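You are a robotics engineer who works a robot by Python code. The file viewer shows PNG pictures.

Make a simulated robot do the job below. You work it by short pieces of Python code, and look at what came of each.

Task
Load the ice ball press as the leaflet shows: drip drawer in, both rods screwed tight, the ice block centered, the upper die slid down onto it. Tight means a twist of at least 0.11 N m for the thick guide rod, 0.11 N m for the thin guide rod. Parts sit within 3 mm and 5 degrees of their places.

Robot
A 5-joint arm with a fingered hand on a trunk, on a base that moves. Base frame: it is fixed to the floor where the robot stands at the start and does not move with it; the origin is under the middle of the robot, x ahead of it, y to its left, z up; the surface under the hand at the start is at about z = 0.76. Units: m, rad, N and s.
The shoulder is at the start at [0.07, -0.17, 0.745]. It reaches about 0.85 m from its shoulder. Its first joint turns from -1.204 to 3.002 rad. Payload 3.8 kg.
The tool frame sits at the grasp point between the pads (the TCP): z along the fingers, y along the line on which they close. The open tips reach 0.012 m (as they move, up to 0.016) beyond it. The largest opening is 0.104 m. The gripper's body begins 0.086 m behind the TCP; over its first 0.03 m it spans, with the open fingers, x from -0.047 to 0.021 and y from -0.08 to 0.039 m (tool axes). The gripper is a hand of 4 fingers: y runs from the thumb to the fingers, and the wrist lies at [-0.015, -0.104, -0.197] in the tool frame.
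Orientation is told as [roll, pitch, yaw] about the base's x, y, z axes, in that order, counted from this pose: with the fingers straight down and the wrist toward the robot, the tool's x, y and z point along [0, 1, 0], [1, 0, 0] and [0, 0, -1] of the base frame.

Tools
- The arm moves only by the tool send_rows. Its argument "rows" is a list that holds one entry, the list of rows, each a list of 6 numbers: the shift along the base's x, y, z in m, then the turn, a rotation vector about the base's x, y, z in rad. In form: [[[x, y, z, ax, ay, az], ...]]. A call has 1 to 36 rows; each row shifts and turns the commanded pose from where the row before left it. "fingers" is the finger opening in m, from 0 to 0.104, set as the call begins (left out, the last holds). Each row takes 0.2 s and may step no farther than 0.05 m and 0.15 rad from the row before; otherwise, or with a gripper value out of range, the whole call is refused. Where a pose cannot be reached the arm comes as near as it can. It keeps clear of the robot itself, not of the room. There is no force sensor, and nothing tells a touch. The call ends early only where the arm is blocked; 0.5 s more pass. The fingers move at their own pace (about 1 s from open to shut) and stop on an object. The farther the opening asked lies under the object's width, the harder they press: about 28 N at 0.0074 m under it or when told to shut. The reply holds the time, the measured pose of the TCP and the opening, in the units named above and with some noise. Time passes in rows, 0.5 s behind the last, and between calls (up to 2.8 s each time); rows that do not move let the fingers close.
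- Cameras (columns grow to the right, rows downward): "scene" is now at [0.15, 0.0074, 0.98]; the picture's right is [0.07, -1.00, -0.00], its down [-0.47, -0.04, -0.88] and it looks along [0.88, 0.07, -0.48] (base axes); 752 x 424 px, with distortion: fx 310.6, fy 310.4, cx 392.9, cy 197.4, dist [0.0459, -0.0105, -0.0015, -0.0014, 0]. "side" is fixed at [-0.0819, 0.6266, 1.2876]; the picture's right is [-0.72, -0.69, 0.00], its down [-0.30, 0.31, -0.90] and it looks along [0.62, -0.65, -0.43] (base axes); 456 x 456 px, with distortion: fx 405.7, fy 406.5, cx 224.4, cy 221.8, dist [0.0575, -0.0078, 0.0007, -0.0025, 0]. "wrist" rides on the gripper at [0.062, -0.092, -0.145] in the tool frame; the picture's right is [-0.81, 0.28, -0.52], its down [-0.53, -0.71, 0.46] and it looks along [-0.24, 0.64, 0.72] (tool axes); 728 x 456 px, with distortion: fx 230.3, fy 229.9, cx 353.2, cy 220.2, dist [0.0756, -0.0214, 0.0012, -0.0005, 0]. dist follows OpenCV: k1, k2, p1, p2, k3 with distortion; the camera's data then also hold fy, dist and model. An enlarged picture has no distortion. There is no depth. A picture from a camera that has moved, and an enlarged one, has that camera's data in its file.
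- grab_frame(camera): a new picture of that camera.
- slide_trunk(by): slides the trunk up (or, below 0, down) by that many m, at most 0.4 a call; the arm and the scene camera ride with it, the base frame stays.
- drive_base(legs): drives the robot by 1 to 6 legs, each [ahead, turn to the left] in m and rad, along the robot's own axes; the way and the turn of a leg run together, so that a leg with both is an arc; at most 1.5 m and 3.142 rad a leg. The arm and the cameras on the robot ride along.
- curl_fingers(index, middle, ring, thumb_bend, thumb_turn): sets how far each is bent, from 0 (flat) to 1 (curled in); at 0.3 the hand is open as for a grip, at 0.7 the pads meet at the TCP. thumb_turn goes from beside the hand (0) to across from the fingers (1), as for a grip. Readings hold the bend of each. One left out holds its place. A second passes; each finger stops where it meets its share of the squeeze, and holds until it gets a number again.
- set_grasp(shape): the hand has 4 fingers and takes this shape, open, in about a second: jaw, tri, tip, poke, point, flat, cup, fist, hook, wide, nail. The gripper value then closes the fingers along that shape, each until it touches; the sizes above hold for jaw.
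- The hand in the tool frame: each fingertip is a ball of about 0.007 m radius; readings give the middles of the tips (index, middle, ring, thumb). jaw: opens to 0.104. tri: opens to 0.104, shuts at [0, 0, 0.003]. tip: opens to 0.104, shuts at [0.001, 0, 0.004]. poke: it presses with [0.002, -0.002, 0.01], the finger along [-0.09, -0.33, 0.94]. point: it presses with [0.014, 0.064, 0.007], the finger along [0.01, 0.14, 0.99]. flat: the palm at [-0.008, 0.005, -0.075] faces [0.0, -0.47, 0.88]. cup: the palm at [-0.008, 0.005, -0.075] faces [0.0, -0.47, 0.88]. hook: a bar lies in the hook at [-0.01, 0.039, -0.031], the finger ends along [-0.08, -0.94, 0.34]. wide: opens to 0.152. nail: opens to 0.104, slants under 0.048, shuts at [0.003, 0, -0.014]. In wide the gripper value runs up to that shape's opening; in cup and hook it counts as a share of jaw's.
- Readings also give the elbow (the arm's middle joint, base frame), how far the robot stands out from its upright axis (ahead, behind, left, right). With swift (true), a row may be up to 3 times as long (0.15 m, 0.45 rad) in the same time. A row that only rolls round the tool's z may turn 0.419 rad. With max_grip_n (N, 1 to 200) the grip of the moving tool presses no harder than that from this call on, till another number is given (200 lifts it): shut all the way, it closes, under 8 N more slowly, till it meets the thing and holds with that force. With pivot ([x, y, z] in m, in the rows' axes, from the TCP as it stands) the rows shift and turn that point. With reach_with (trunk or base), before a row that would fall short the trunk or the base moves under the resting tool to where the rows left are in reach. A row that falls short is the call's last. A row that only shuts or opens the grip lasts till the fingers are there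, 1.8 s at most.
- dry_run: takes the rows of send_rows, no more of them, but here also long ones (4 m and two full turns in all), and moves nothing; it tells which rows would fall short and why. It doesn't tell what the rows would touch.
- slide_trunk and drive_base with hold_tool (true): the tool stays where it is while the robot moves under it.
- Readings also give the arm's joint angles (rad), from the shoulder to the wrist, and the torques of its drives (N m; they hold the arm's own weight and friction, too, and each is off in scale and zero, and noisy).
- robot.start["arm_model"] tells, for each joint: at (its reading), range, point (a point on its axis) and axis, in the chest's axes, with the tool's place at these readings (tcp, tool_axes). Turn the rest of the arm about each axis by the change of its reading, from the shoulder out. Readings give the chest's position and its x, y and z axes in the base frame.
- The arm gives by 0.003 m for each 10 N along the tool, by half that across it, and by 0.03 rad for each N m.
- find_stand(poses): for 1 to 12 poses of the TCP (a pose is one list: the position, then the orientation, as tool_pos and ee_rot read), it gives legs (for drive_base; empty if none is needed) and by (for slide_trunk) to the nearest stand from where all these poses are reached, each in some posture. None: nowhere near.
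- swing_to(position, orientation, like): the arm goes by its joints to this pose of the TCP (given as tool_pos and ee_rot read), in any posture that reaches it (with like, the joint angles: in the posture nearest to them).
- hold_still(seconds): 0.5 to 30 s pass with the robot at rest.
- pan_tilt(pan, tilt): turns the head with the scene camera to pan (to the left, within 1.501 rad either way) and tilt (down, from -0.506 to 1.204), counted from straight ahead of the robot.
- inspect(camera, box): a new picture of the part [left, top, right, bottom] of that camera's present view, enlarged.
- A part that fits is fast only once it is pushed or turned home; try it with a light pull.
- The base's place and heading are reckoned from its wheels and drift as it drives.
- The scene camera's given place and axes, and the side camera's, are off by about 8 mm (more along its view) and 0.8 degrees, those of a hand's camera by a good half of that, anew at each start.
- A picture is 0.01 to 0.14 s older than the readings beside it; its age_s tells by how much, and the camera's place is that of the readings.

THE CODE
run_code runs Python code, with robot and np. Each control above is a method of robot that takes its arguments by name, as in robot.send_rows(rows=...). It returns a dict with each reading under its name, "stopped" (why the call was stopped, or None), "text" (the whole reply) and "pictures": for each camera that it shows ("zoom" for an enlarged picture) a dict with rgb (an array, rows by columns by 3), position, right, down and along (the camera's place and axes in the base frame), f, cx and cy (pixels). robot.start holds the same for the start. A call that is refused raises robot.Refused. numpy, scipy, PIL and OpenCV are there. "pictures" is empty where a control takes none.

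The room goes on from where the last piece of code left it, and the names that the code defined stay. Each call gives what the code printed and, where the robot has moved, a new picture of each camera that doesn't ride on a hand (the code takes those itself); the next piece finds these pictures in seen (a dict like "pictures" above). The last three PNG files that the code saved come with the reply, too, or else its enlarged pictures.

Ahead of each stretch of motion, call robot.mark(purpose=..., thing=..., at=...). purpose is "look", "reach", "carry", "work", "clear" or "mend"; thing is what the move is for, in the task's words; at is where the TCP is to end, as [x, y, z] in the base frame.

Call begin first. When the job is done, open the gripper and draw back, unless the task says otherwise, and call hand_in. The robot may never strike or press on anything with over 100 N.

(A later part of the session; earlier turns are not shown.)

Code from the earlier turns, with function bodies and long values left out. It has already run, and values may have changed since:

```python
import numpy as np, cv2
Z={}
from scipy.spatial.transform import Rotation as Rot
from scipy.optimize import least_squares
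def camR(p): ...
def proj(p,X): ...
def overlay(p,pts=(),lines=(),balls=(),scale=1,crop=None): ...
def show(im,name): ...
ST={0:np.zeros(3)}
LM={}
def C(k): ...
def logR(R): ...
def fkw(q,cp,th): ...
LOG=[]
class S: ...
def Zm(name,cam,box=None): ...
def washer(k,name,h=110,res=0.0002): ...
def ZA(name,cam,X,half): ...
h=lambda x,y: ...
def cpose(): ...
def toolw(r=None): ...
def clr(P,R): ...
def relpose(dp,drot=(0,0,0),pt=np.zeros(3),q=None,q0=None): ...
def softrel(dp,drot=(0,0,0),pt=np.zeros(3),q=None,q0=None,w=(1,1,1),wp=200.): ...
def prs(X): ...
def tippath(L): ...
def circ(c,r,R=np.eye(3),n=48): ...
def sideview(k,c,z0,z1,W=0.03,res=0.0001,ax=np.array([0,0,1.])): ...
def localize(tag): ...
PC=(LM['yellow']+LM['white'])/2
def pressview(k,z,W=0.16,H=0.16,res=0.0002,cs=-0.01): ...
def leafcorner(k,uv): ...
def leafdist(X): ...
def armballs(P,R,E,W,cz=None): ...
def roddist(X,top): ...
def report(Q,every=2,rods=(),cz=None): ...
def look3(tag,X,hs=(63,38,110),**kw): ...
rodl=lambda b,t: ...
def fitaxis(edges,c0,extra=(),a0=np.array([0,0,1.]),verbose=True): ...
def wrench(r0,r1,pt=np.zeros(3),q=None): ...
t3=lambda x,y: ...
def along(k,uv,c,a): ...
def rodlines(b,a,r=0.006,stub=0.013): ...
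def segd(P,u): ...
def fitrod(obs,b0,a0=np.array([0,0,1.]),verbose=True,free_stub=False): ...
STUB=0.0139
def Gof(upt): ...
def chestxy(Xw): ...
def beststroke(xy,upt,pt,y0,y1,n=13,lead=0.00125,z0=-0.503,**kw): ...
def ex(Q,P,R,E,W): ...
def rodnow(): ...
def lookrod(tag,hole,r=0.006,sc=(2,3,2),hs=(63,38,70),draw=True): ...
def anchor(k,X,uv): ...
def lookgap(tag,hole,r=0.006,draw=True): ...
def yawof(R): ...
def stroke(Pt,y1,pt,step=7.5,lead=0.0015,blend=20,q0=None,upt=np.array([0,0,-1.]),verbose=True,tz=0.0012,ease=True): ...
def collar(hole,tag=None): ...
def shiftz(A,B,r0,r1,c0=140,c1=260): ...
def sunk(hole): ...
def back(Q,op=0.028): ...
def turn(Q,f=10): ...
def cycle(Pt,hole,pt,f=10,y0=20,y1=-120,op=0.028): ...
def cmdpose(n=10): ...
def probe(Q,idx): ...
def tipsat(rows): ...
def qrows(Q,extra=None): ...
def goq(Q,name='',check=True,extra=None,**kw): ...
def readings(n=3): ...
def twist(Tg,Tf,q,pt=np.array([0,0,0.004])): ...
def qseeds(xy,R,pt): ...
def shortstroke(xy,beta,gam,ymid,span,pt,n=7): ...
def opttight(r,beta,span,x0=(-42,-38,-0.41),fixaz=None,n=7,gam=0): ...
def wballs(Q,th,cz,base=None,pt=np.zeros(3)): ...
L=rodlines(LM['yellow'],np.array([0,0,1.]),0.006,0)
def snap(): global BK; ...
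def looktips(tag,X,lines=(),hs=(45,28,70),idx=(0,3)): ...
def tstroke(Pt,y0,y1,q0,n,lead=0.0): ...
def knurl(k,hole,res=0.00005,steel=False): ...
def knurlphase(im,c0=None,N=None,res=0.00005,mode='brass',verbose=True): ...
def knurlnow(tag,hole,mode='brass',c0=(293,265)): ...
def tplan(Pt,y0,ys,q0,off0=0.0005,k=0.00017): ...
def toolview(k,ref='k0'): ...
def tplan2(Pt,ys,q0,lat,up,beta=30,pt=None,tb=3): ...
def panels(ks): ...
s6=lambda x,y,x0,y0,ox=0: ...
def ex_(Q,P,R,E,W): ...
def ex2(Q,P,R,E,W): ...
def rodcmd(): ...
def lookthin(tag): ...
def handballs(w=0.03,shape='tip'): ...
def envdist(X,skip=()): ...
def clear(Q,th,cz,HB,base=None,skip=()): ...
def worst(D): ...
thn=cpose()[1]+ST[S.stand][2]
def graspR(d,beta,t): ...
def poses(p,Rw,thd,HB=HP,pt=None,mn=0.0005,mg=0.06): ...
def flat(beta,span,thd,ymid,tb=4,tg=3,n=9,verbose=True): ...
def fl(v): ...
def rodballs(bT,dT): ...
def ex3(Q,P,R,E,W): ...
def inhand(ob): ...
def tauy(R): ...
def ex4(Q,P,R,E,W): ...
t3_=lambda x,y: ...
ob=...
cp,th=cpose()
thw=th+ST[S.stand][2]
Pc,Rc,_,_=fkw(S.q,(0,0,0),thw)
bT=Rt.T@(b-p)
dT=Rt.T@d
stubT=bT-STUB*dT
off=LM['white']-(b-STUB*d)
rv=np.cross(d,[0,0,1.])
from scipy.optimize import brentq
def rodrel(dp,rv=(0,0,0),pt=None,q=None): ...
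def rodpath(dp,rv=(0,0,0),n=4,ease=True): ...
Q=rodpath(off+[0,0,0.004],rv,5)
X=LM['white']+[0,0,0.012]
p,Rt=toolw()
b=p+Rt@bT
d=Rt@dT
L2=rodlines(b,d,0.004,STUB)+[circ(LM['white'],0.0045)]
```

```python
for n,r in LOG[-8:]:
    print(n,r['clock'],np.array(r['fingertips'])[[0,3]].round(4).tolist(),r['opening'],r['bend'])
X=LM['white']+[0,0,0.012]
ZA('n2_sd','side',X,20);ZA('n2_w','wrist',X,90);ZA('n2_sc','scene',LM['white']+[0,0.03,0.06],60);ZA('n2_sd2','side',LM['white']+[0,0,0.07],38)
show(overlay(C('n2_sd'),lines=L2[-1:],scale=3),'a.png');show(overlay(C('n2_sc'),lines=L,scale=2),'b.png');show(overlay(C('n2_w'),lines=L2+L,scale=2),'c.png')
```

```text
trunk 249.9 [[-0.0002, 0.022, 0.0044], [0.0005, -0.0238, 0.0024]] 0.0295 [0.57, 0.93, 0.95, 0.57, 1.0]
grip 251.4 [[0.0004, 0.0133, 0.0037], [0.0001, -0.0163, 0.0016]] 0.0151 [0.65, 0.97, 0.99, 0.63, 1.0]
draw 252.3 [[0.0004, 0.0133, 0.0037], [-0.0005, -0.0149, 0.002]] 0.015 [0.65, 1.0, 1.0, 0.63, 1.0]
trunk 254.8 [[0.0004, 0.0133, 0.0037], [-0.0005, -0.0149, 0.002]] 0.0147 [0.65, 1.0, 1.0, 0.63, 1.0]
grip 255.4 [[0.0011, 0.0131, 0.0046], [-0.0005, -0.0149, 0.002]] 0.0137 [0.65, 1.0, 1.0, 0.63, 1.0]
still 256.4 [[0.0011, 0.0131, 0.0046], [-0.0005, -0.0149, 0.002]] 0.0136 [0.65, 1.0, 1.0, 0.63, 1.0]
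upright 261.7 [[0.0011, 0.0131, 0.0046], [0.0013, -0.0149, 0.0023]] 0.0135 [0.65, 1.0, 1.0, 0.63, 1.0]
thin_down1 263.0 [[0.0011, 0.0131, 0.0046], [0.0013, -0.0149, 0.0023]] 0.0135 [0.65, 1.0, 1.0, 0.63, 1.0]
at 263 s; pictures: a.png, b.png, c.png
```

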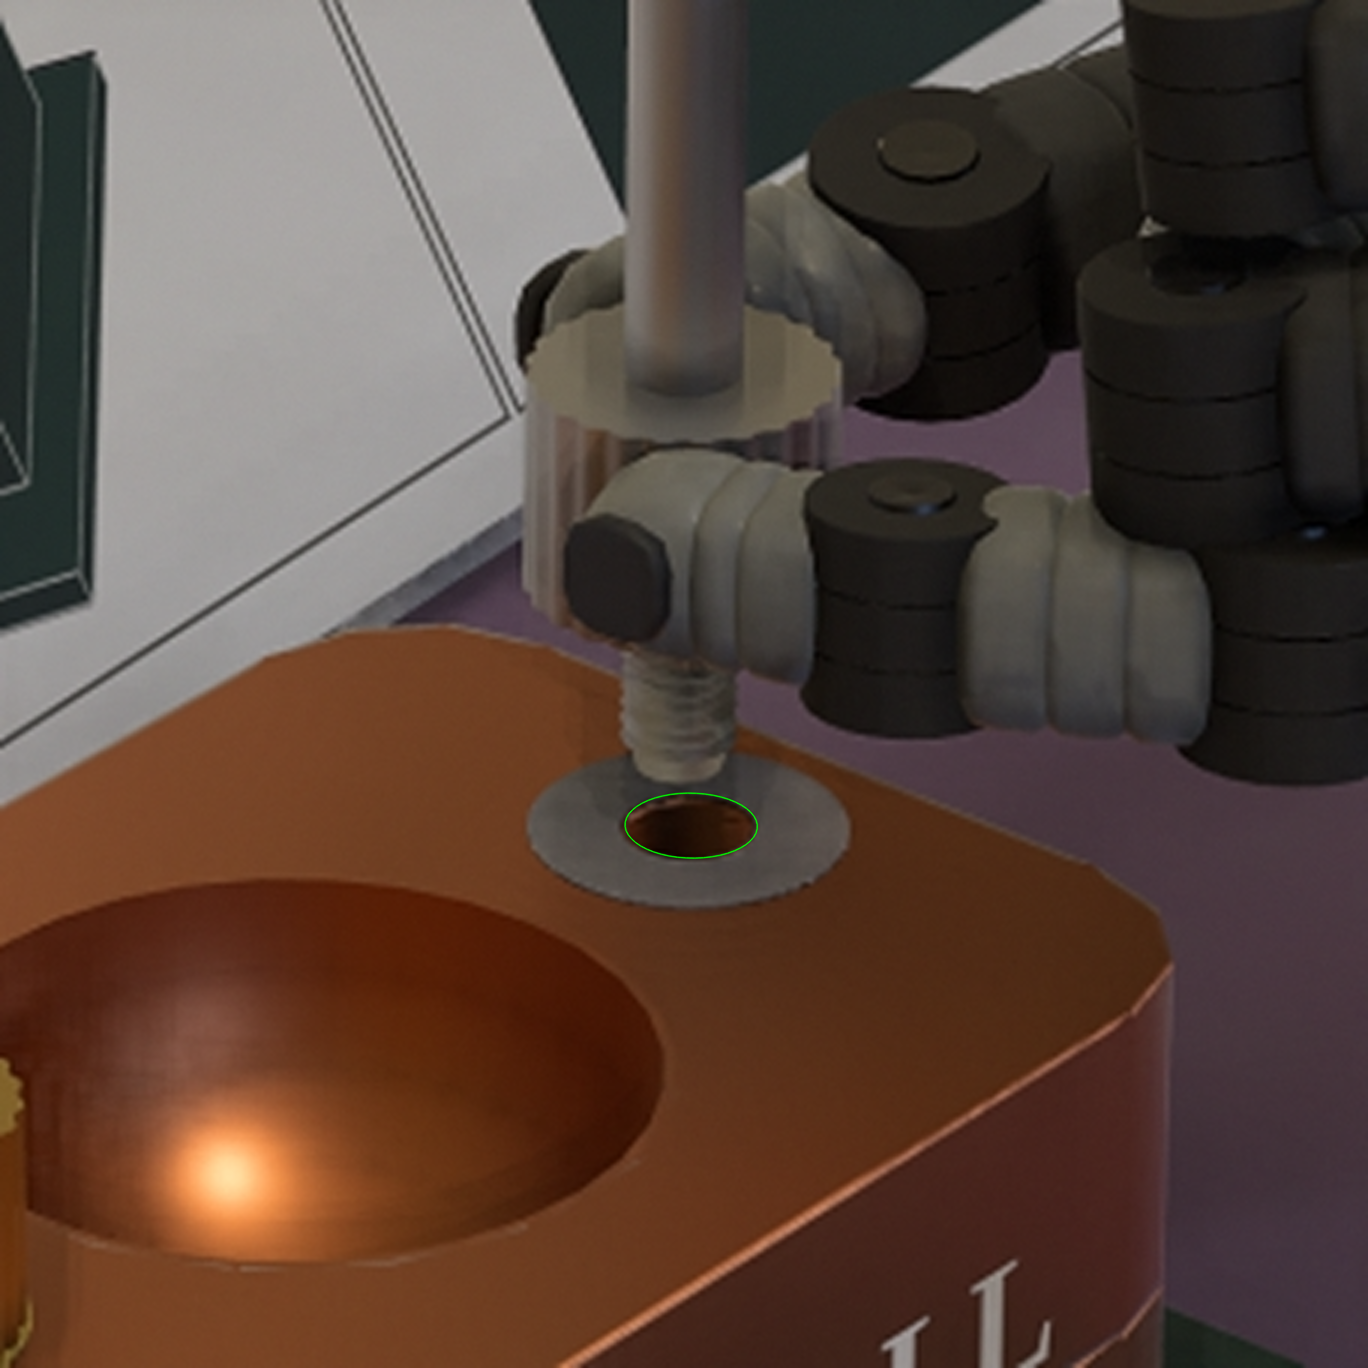

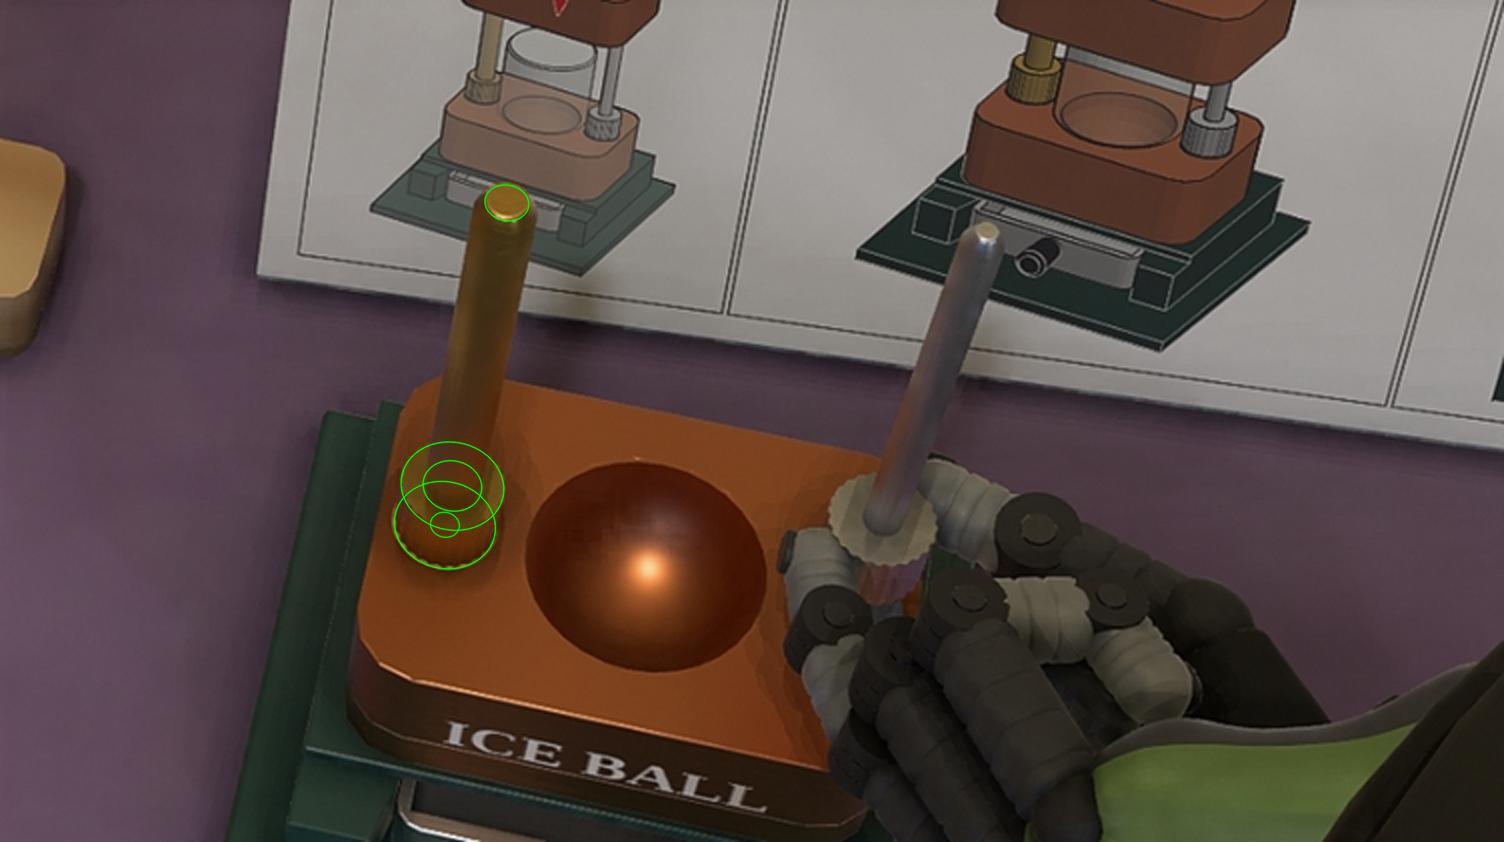

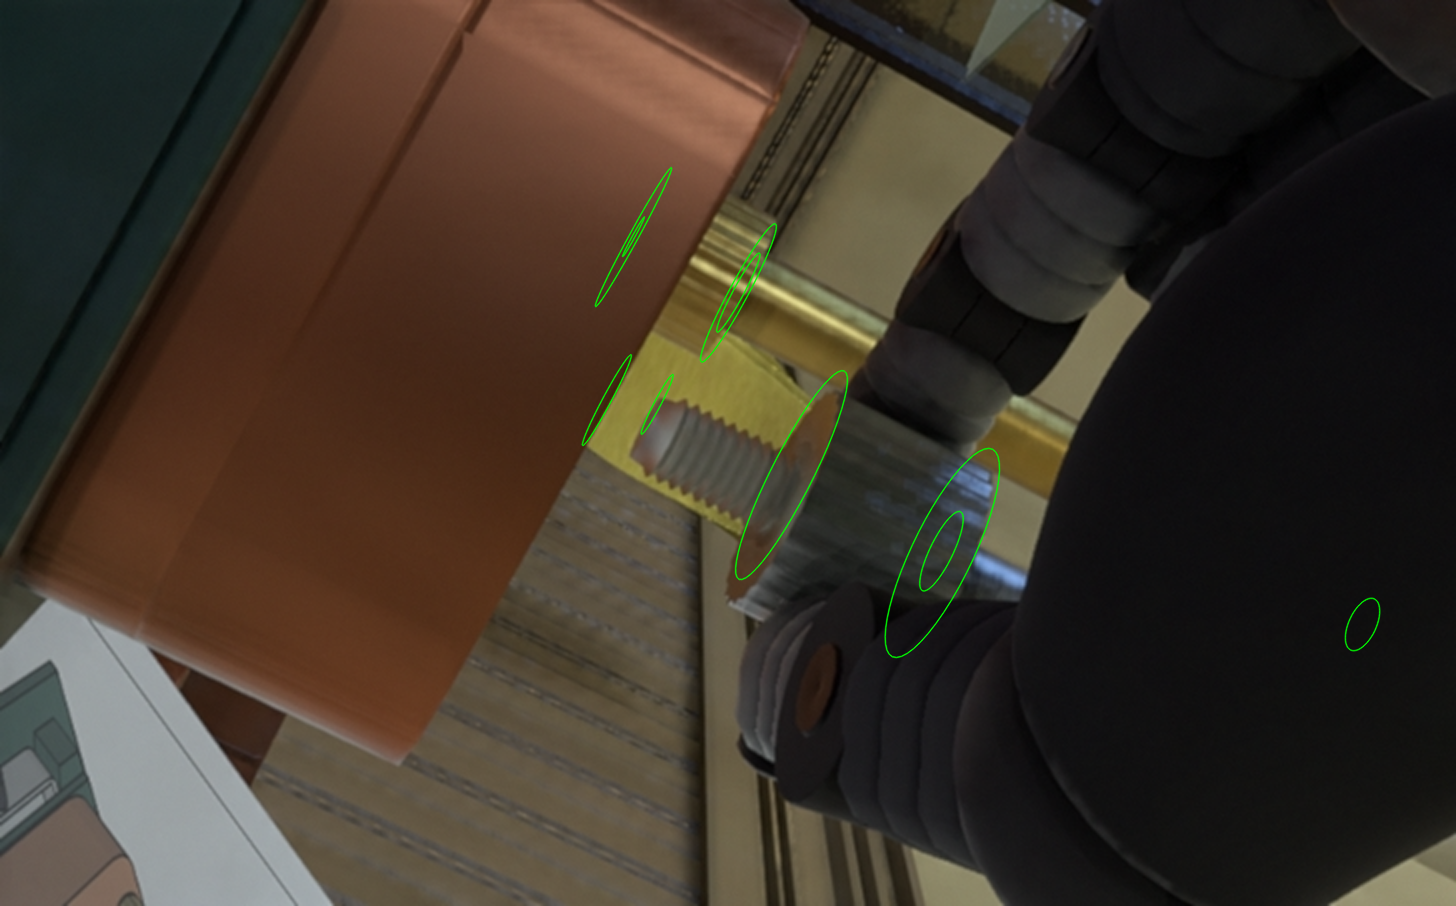

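```python
print({k:np.round(v,4).tolist() for k,v in LM.items()})
ZA('n3_sc','scene',LM['white']+[0,0.02,0.01],30)
print(Z['n3_sc']['f'],Z['n3_sc']['rgb'].shape)
Lc=[circ(PC if len(PC)==3 else np.r_[PC,0.8265],0.0245)]
show(overlay(C('n3_sc'),lines=L+Lc,scale=2),'b.png')
```

```text
{'diebig': [0.6434, 0.2603, 0.7956], 'diesmall': [0.7187, 0.295, 0.7957], 'drawerinBL': [0.4609, -0.1071, 0.7788], 'drawerinBR': [0.5003, -0.169, 0.7787], 'drawerinFL': [0.3928, -0.1503, 0.7787], 'icetop': [0.4072, 0.2533, 0.8164], 'knobtop': [0.6813, 0.2775, 0.8301], 'lf0': [0.6767, 0.149, 0.9871], 'lf1': [0.6887, 0.0478, 0.9862], 'lf10': [0.6208, 0.0625, 0.8733], 'lf11': [0.6039, 0.0939, 0.8477], 'lf12': [0.6279, -0.0107, 0.8676], 'lf13': [0.6294, -0.0288, 0.8687], 'lf14': [0.6269, -0.0502, 0.8599], 'lf15': [0.5854, -0.025, 0.7944], 'lf16': [0.5844, -0.0613, 0.785], 'lf17': [0.6443, -0.1109, 0.8768], 'lf18': [0.6369, -0.1313, 0.86], 'lf19': [0.6207, -0.1499, 0.8283], 'lf2': [0.6641, 0.1201, 0.9594], 'lf22': [0.6072, -0.1901, 0.794], 'lf23': [0.6029, -0.2305, 0.7809], 'lf24': [0.5918, -0.137, 0.7817], 'lf26': [0.6293, 0.0492, 0.8851], 'lf27': [0.6976, 0.098, 1.0106], 'lf3': [0.6655, 0.0824, 0.9539], 'lf4': [0.6424, 0.0931, 0.9142], 'lf5': [0.6704, 0.0201, 0.9491], 'lf6': [0.6717, -0.0169, 0.9436], 'lf7': [0.649, 0.0131, 0.911], 'lf8': [0.6503, -0.0217, 0.906], 'lf9': [0.6117, 0.14, 0.8741], 'plateBL': [0.5162, 0.1226, 0.7643], 'plateBR': [0.5241, -0.0246, 0.7643], 'plateFL': [0.3723, 0.116, 0.7643], 'plateFR': [0.3803, -0.0325, 0.7643], 'railLbotouter': [0.401, 0.1052, 0.7671], 'railLtopinner': [0.4029, 0.0874, 0.7854], 'railLtopouter': [0.4015, 0.1049, 0.7856], 'railRbotinner': [0.4064, -0.0015, 0.7669], 'railRtopinner': [0.4073, -0.0012, 0.7856], 'railRtopouter': [0.408, -0.0186, 0.7855],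 'roofBL': [0.5073, 0.1091, 0.7893], 'roofBR': [0.5137, -0.0118, 0.7894], 'roofFL': [0.4181, 0.1051, 0.7895], 'roofFR': [0.4243, -0.0172, 0.7894], 'thicktop': [0.5322, 0.2199, 0.9042], 'thintop': [0.5291, 0.2796, 0.904], 'white': [0.4624, 0.0045, 0.8265], 'yellow': [0.4584, 0.0883, 0.8265], 'drawerinFR': [0.4314, -0.2124, 0.7788]}
3837.9 (421, 752, 3)
at 263 s; pictures: b.png
```

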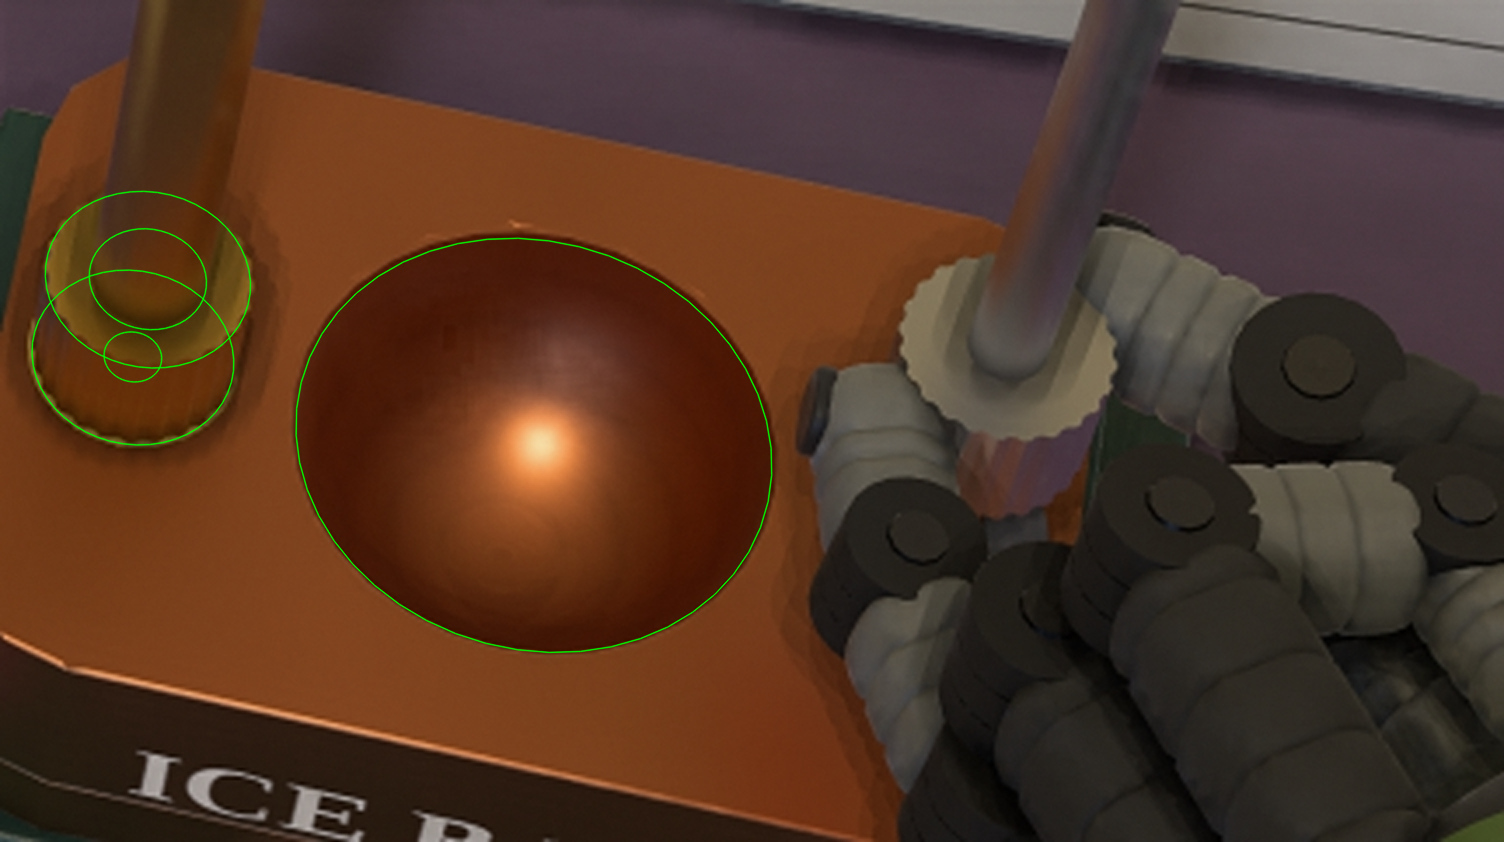

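```python
uv=washer('n2_sd','white');print(uv,proj(C('n2_sd'),LM['white']))
anchor('n2_sd',LM['white'],t3_(689.5,829))
PC3=np.r_[PC[:2],0.8265]
print(proj(C('n3_sc'),circ(PC3,0.0248)).min(0)*2+0.5,proj(C('n3_sc'),circ(PC3,0.0248)).max(0)*2+0.5)
def fit2(ob,b0,d0,verbose=True):
    def f(v):
        d=np.r_[v[3:],1];d/=np.linalg.norm(d);out=[]
        for k,uv,s,w in ob:
            p=C(k);mm=1000*((v[:3]-p['position'])@camR(p)[:,2])/p['f']
            out+=list((proj(p,v[:3]+s*d)[0]-uv)*mm*np.array(w))
        return np.array(out)
    s=least_squares(f,np.r_[b0,d0[:2]],x_scale=[.001]*3+[.01]*2);d=np.r_[s.x[3:],1];d/=np.linalg.norm(d);b=s.x[:3]
    if verbose:print('res mm',s.fun.round(2),'\n stub off',((b-STUB*d-LM['white'])*1000).round(2),'collar',((b-LM['white'])*1000).round(2),'tilt deg',np.degrees(d[:2]).round(2))
    return b,d
ob=[('n3_sc',h(1008,346),0.016,(1,1)),('n2_sc',h(987.5,231),0.118,(1,1)),('n2_sd',t3_(683.5,372),0.016,(1,1)),('n2_sd',t3_(679,766),-STUB,(1,0.3))]
b,d=fit2(ob,b,d)
L2=rodlines(b,d,0.004,STUB)+[circ(LM['white'],0.0045)]
show(overlay(C('n2_sd2'),lines=L2,scale=3),'a.png');show(overlay(C('n2_sd'),lines=L2,scale=3),'b.png');show(overlay(C('n2_w'),lines=L2+L,scale=2),'c.png')
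```

```text
n2_sd white dia 19.5 20.6 off mm [-0.7  0.4]
[228.9285 276.5488] [[229.9037 274.6633]]
anchor n2_sd [-0.4  1.3]
[292.7726 234.9887] [774.2024 654.2279]
res mm [ 0.03  0.19 -0.   -0.02 -0.09 -0.06 -0.06 -0.13] 
 stub off [ 1.65 -0.6   4.53] collar [ 1.59 -0.47 18.43] tilt deg [-0.24  0.52]
at 263 s; pictures: a.png, b.png, c.png
```

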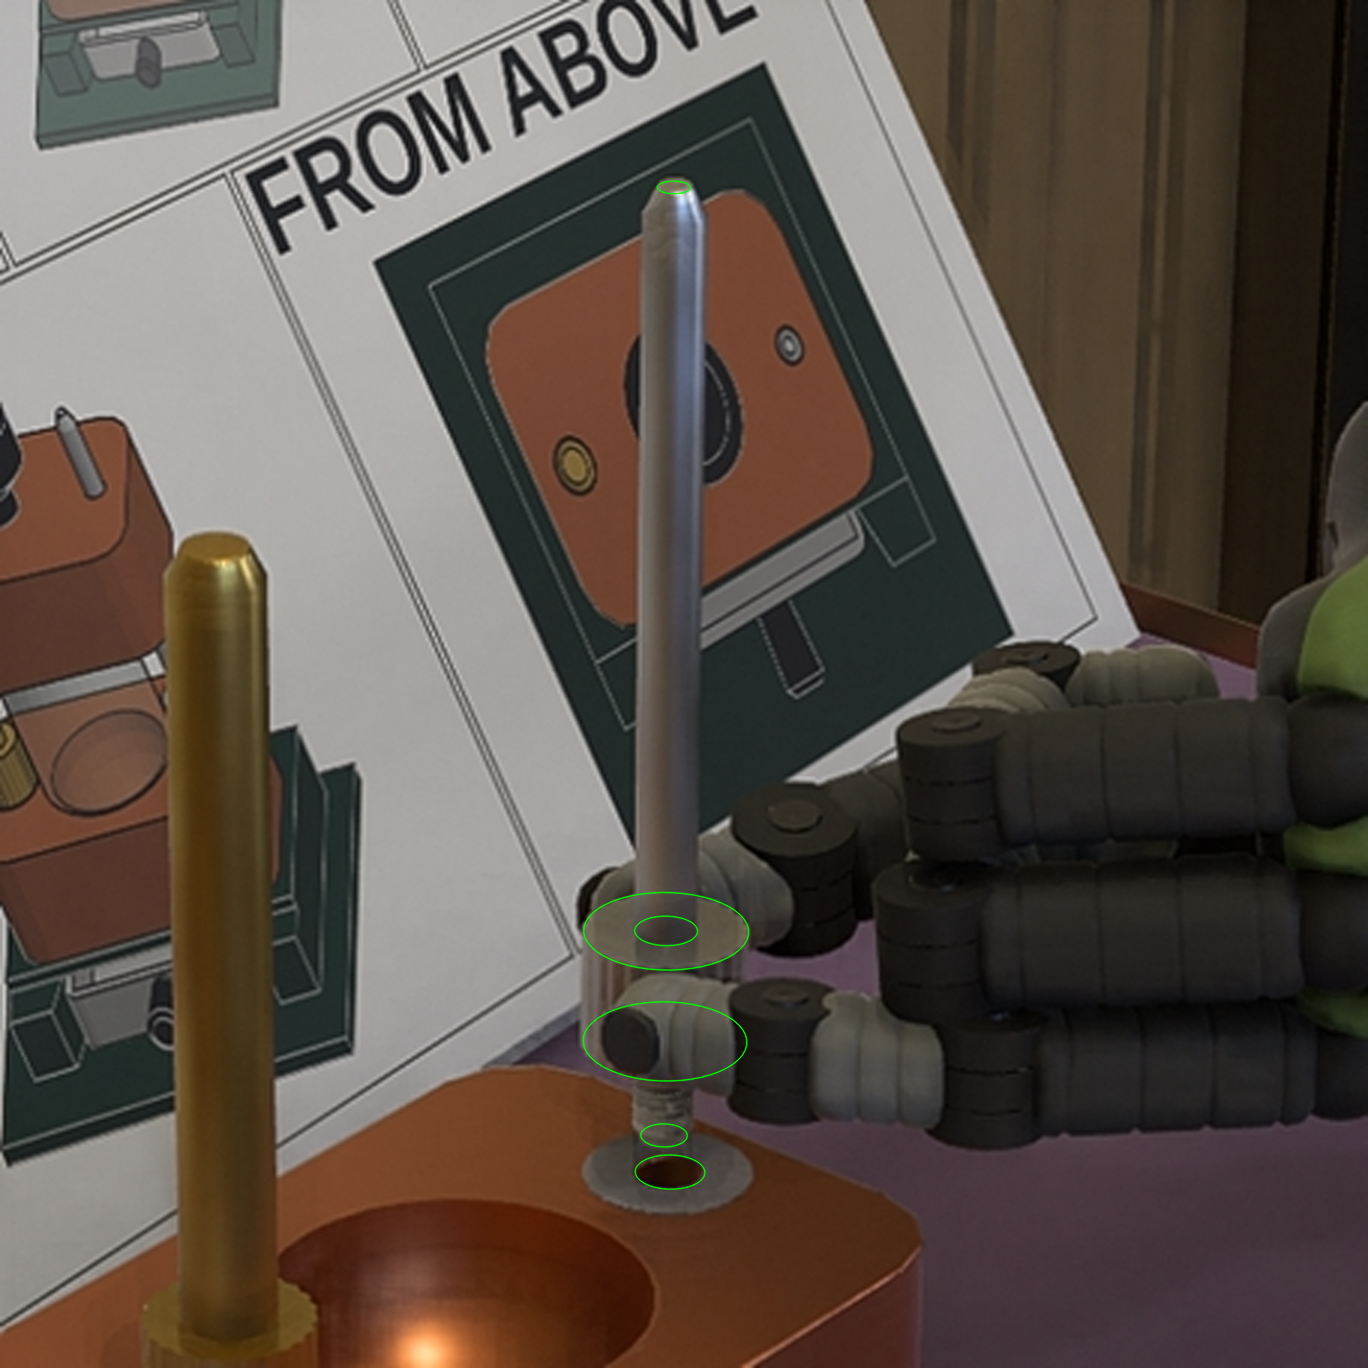

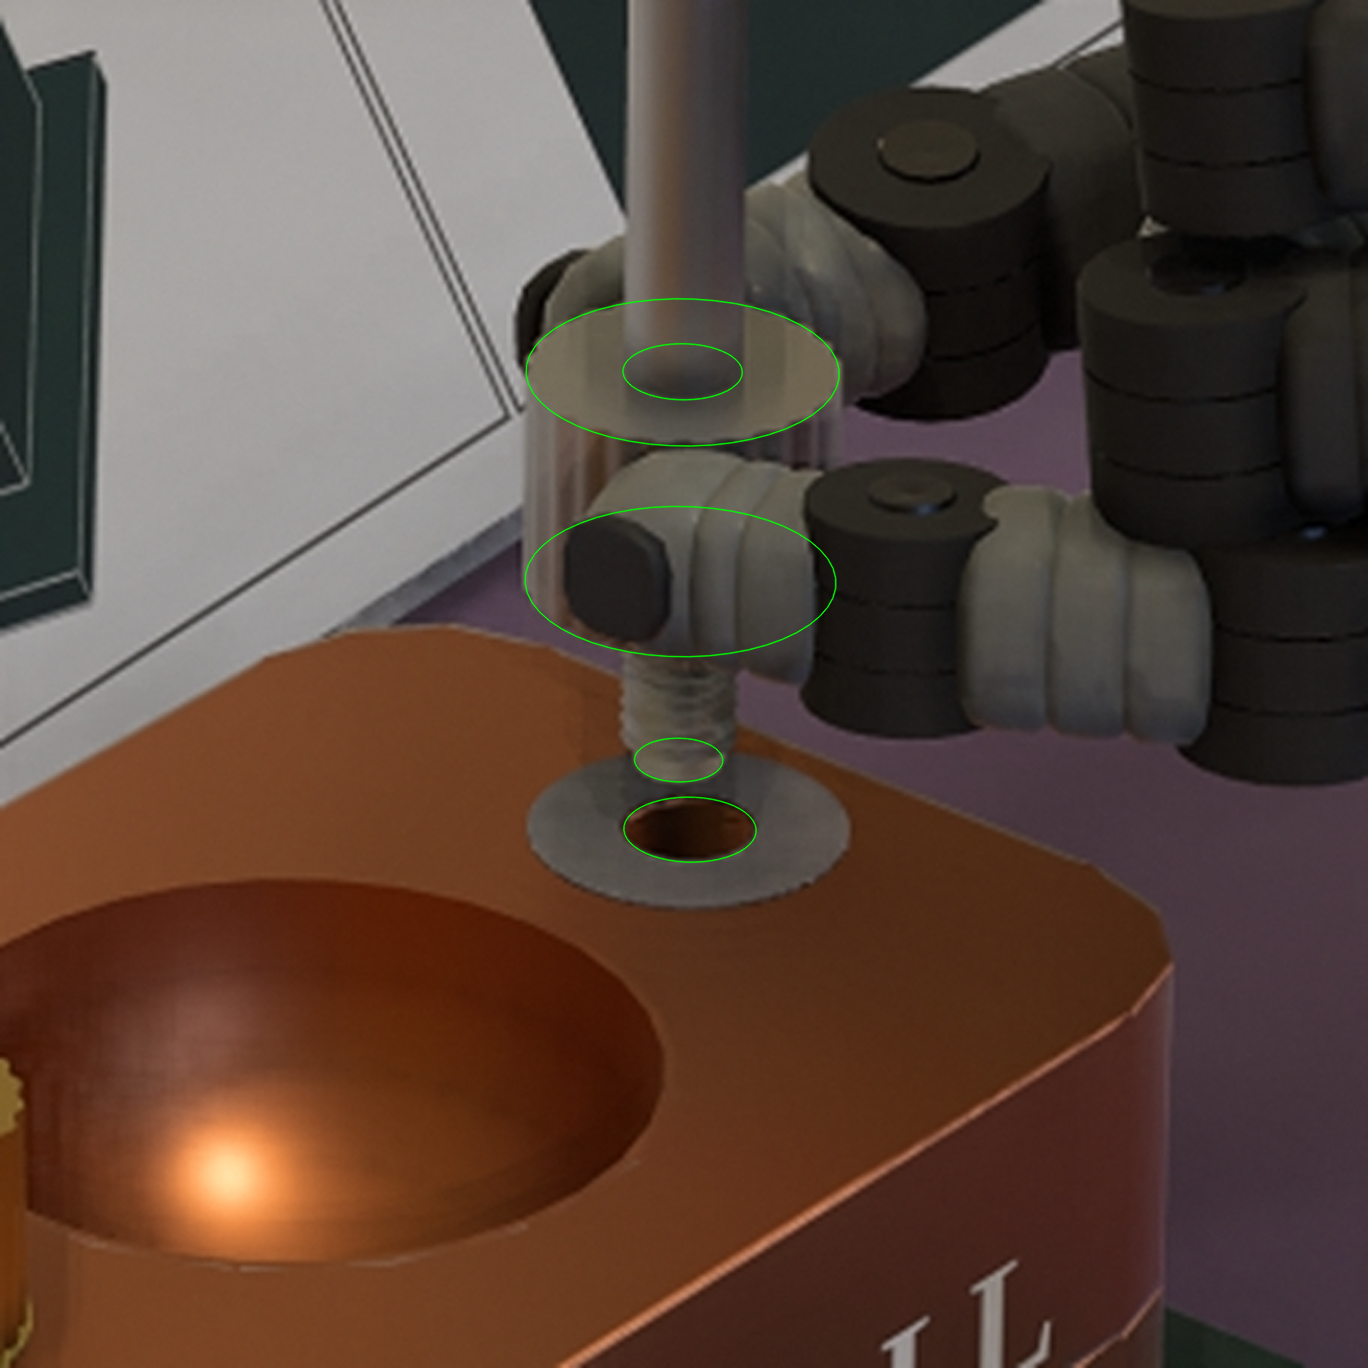

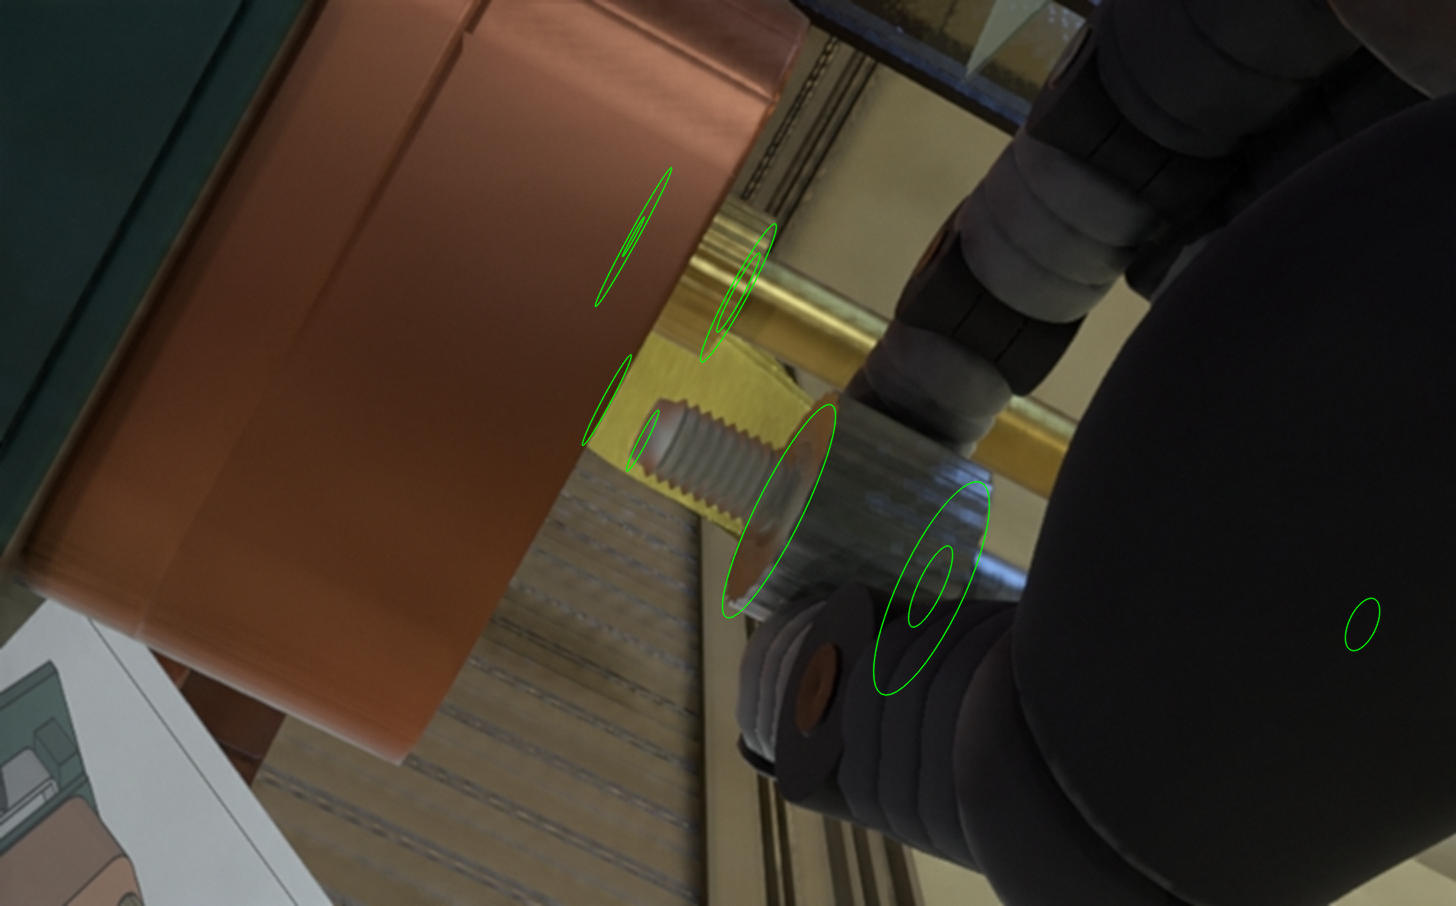

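```python
off=LM['white']-(b-STUB*d);rv=np.cross(d,[0,0,1.])
Q=rodpath(off+[0,0,0.0012],rv,2);print(qrows(Q)[0].round(4))
goq(Q,'thin_down2')
b=b+off+[0,0,0.0012];d=np.array([0,0,1.]);b=LM['white']+[0,0,0.0012+STUB]
def look3(tag,b,d,lines=True):
    X=LM['white']+[0,0,0.012]
    Zm(tag+'_sd','side',BOXES['sd']);Zm(tag+'_sc','scene',BOXES['sc']);Zm(tag+'_sc2','scene',BOXES['sc2']);ZA(tag+'_w','wrist',X,90);Zm(tag+'_sd2','side',BOXES['sd2'])
def boxof(cam,X,half):
    p=Zm('_'+cam,cam);u=proj(C(p),X)[0];H,W=p['rgb'].shape[:2];hy=half*H/W
    x0=np.clip(u[0]-half,0,W-2*half);y0=np.clip(u[1]-hy,0,H-2*hy);return [x0,y0,x0+2*half,y0+2*hy]
BOXES={'sd':boxof('side',LM['white']+[0,0,0.012],20),'sd2':boxof('side',LM['white']+[0,0,0.07],38),'sc':boxof('scene',LM['white']+[0,0.02,0.01],30),'sc2':boxof('scene',LM['white']+[0,0.03,0.06],60)}
look3('n4',b,d)
L2=rodlines(b,d,0.004,STUB)+[circ(LM['white'],0.0045)];Lc=[circ(PC3,0.0248)]
show(overlay(C('n4_sd'),scale=3),'a.png');show(overlay(C('n4_sc'),lines=L+Lc+L2[1:2],scale=2),'b.png');show(overlay(C('n4_sc2'),lines=L+L2[-2:-1],scale=2),'c.png')
```

```text
[[-0.0011  0.0002 -0.0024  0.0065  0.003  -0.0102]
 [-0.0005  0.0001 -0.001   0.0026  0.0012 -0.0042]]
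t 263.9 tcp [0.4586 0.0085 0.8537] rpy [-83.4  -0.1 138.9] open 0.0132 | cz 1.3342 (1.3349) th 58.77 | meas-cmd [-1.7  1.1  2.2] [-0.25  0.12  0.33] dq [-0.005  0.004  0.014 -0.01   0.   ] tau [-4.09  8.44  1.08  0.87  0.03]
at 264 s; pictures: scene, side, a.png, b.png, c.png
```

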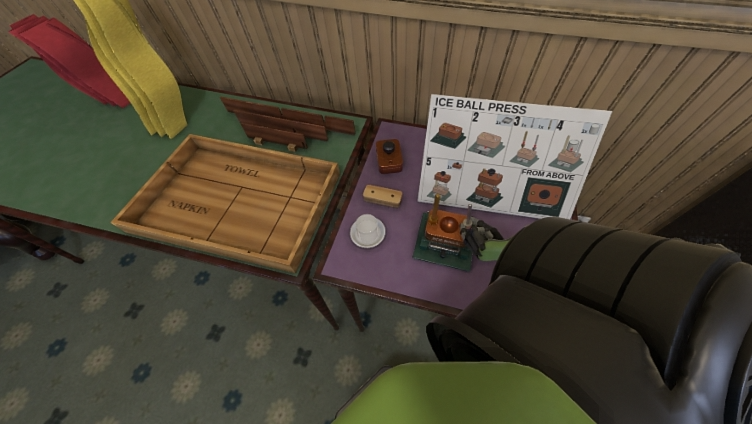

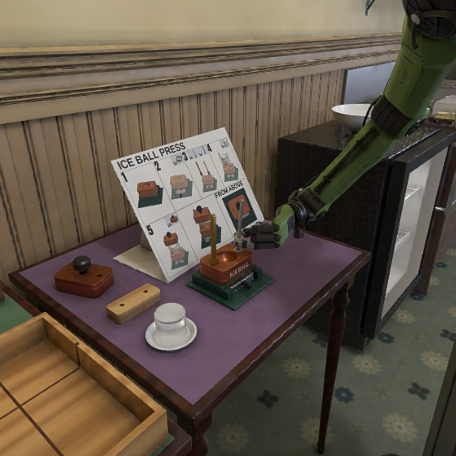

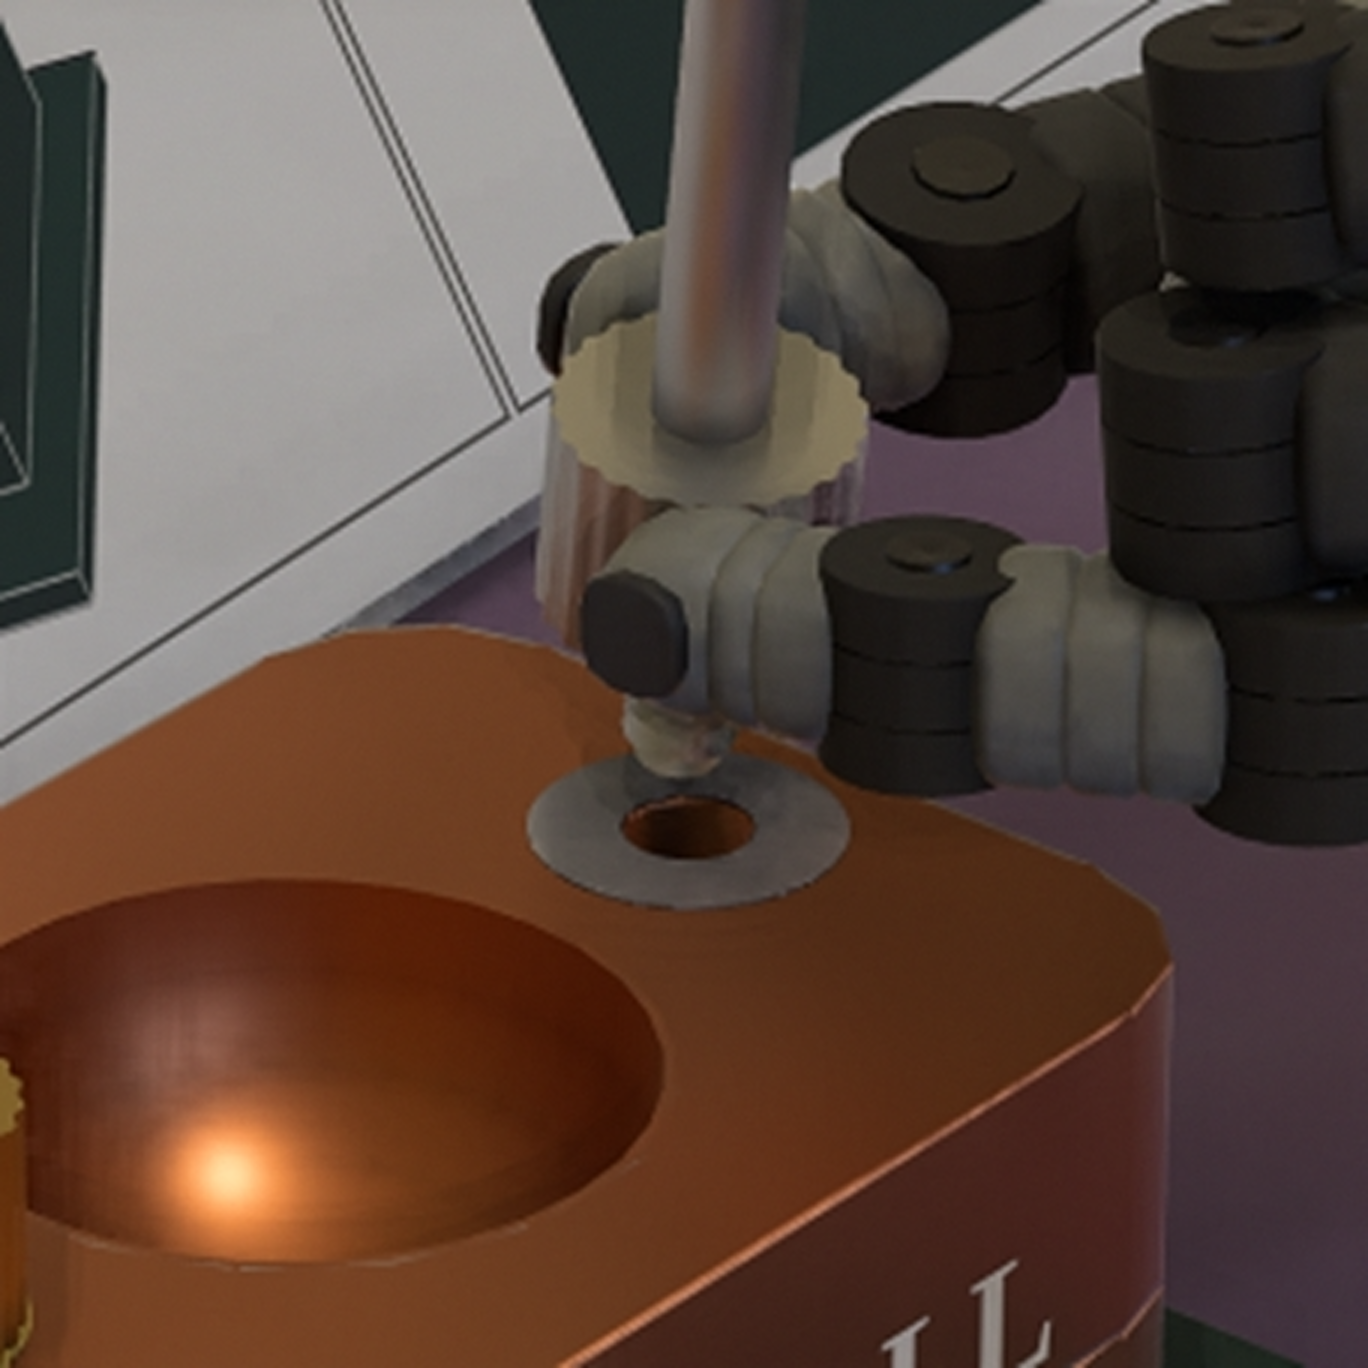

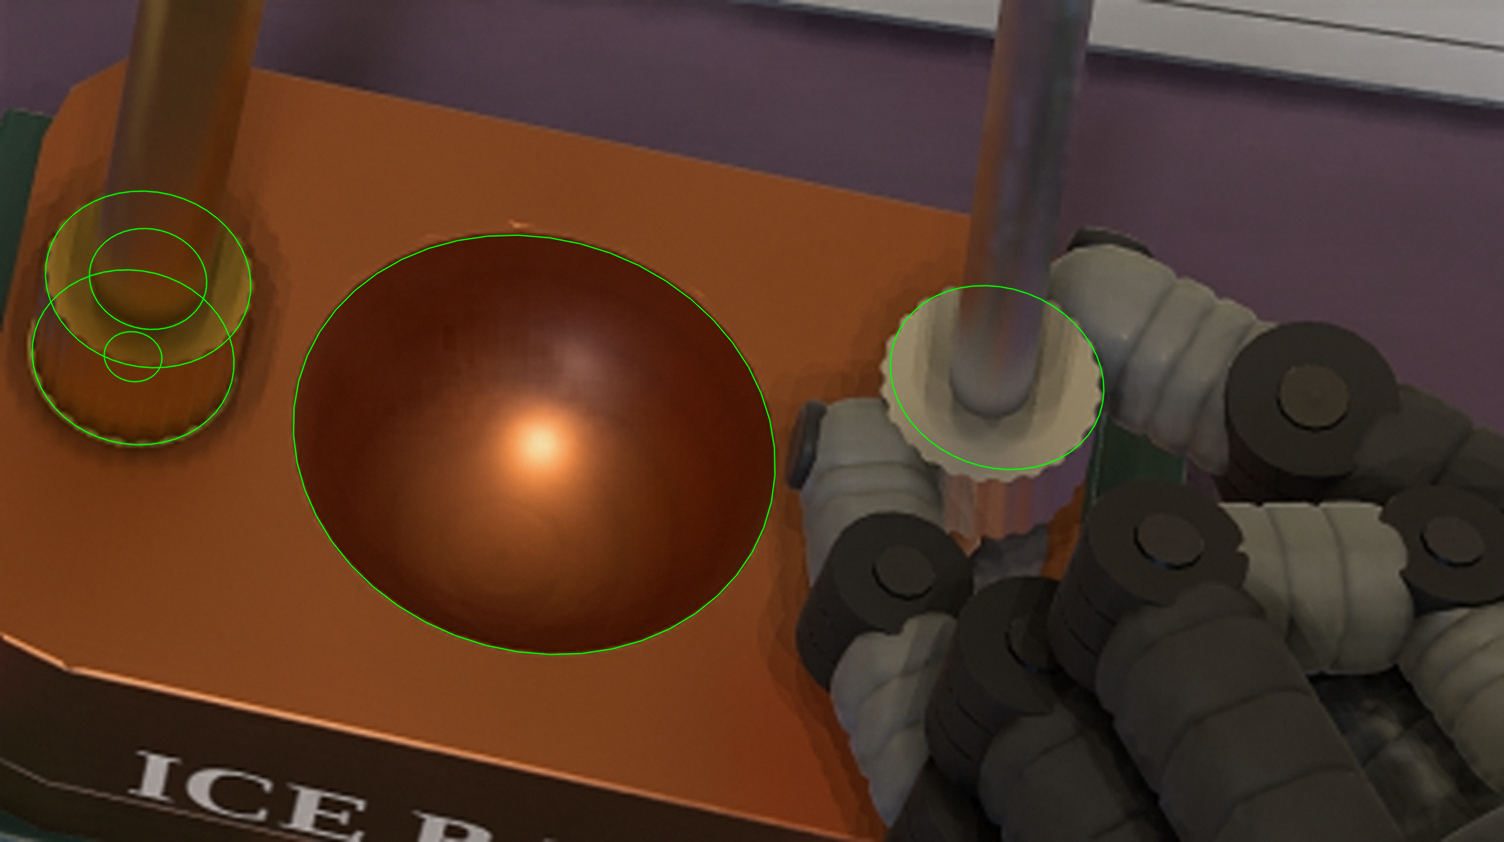

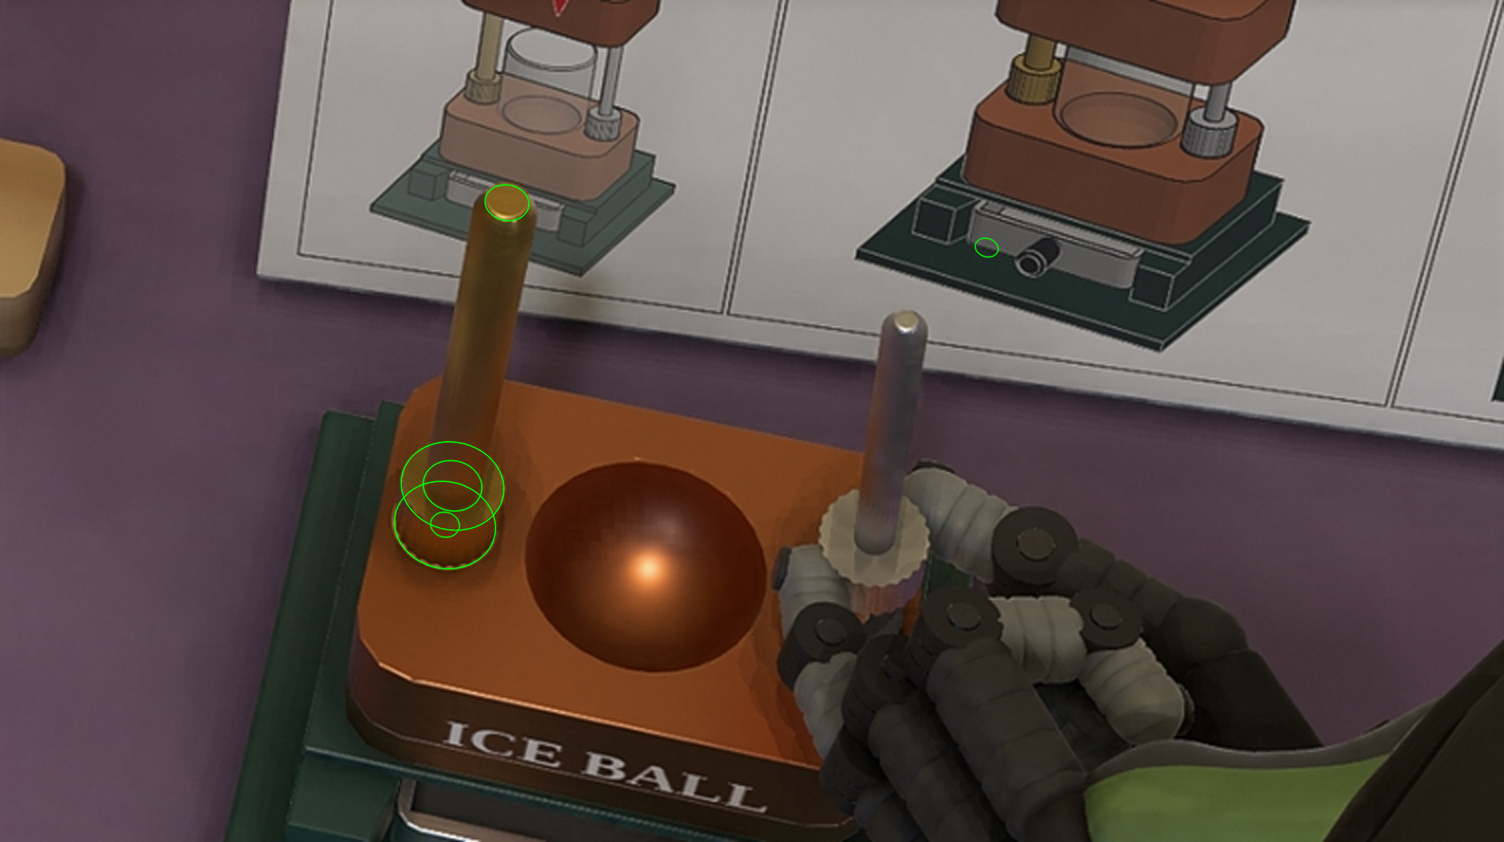

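```python
for n,r in LOG[-3:]:
    print(n,r['clock'],np.array(r['fingertips'])[[0,3]].round(4).tolist(),r['opening'],r['bend'])
look3('n5',b,d)
show(overlay(C('n5_sd2'),scale=3),'a.png');show(overlay(C('n5_w'),lines=L+L2,scale=2),'b.png');show(overlay(C('n5_sc2'),lines=L+L2[-2:-1],scale=2),'c.png')
print({k:v for k,v in Z['n5_w'].items() if k in('age_s',)})
```

```text
upright 261.7 [[0.0011, 0.0131, 0.0046], [0.0013, -0.0149, 0.0023]] 0.0135 [0.65, 1.0, 1.0, 0.63, 1.0]
thin_down1 263.0 [[0.0011, 0.0131, 0.0046], [0.0013, -0.0149, 0.0023]] 0.0135 [0.65, 1.0, 1.0, 0.63, 1.0]
thin_down2 263.9 [[0.0018, 0.0126, 0.0034], [-0.0032, -0.0146, 0.0025]] 0.0132 [0.65, 1.0, 1.0, 0.63, 1.0]
{'age_s': 0.039}
at 264 s; pictures: a.png, b.png, c.png
```

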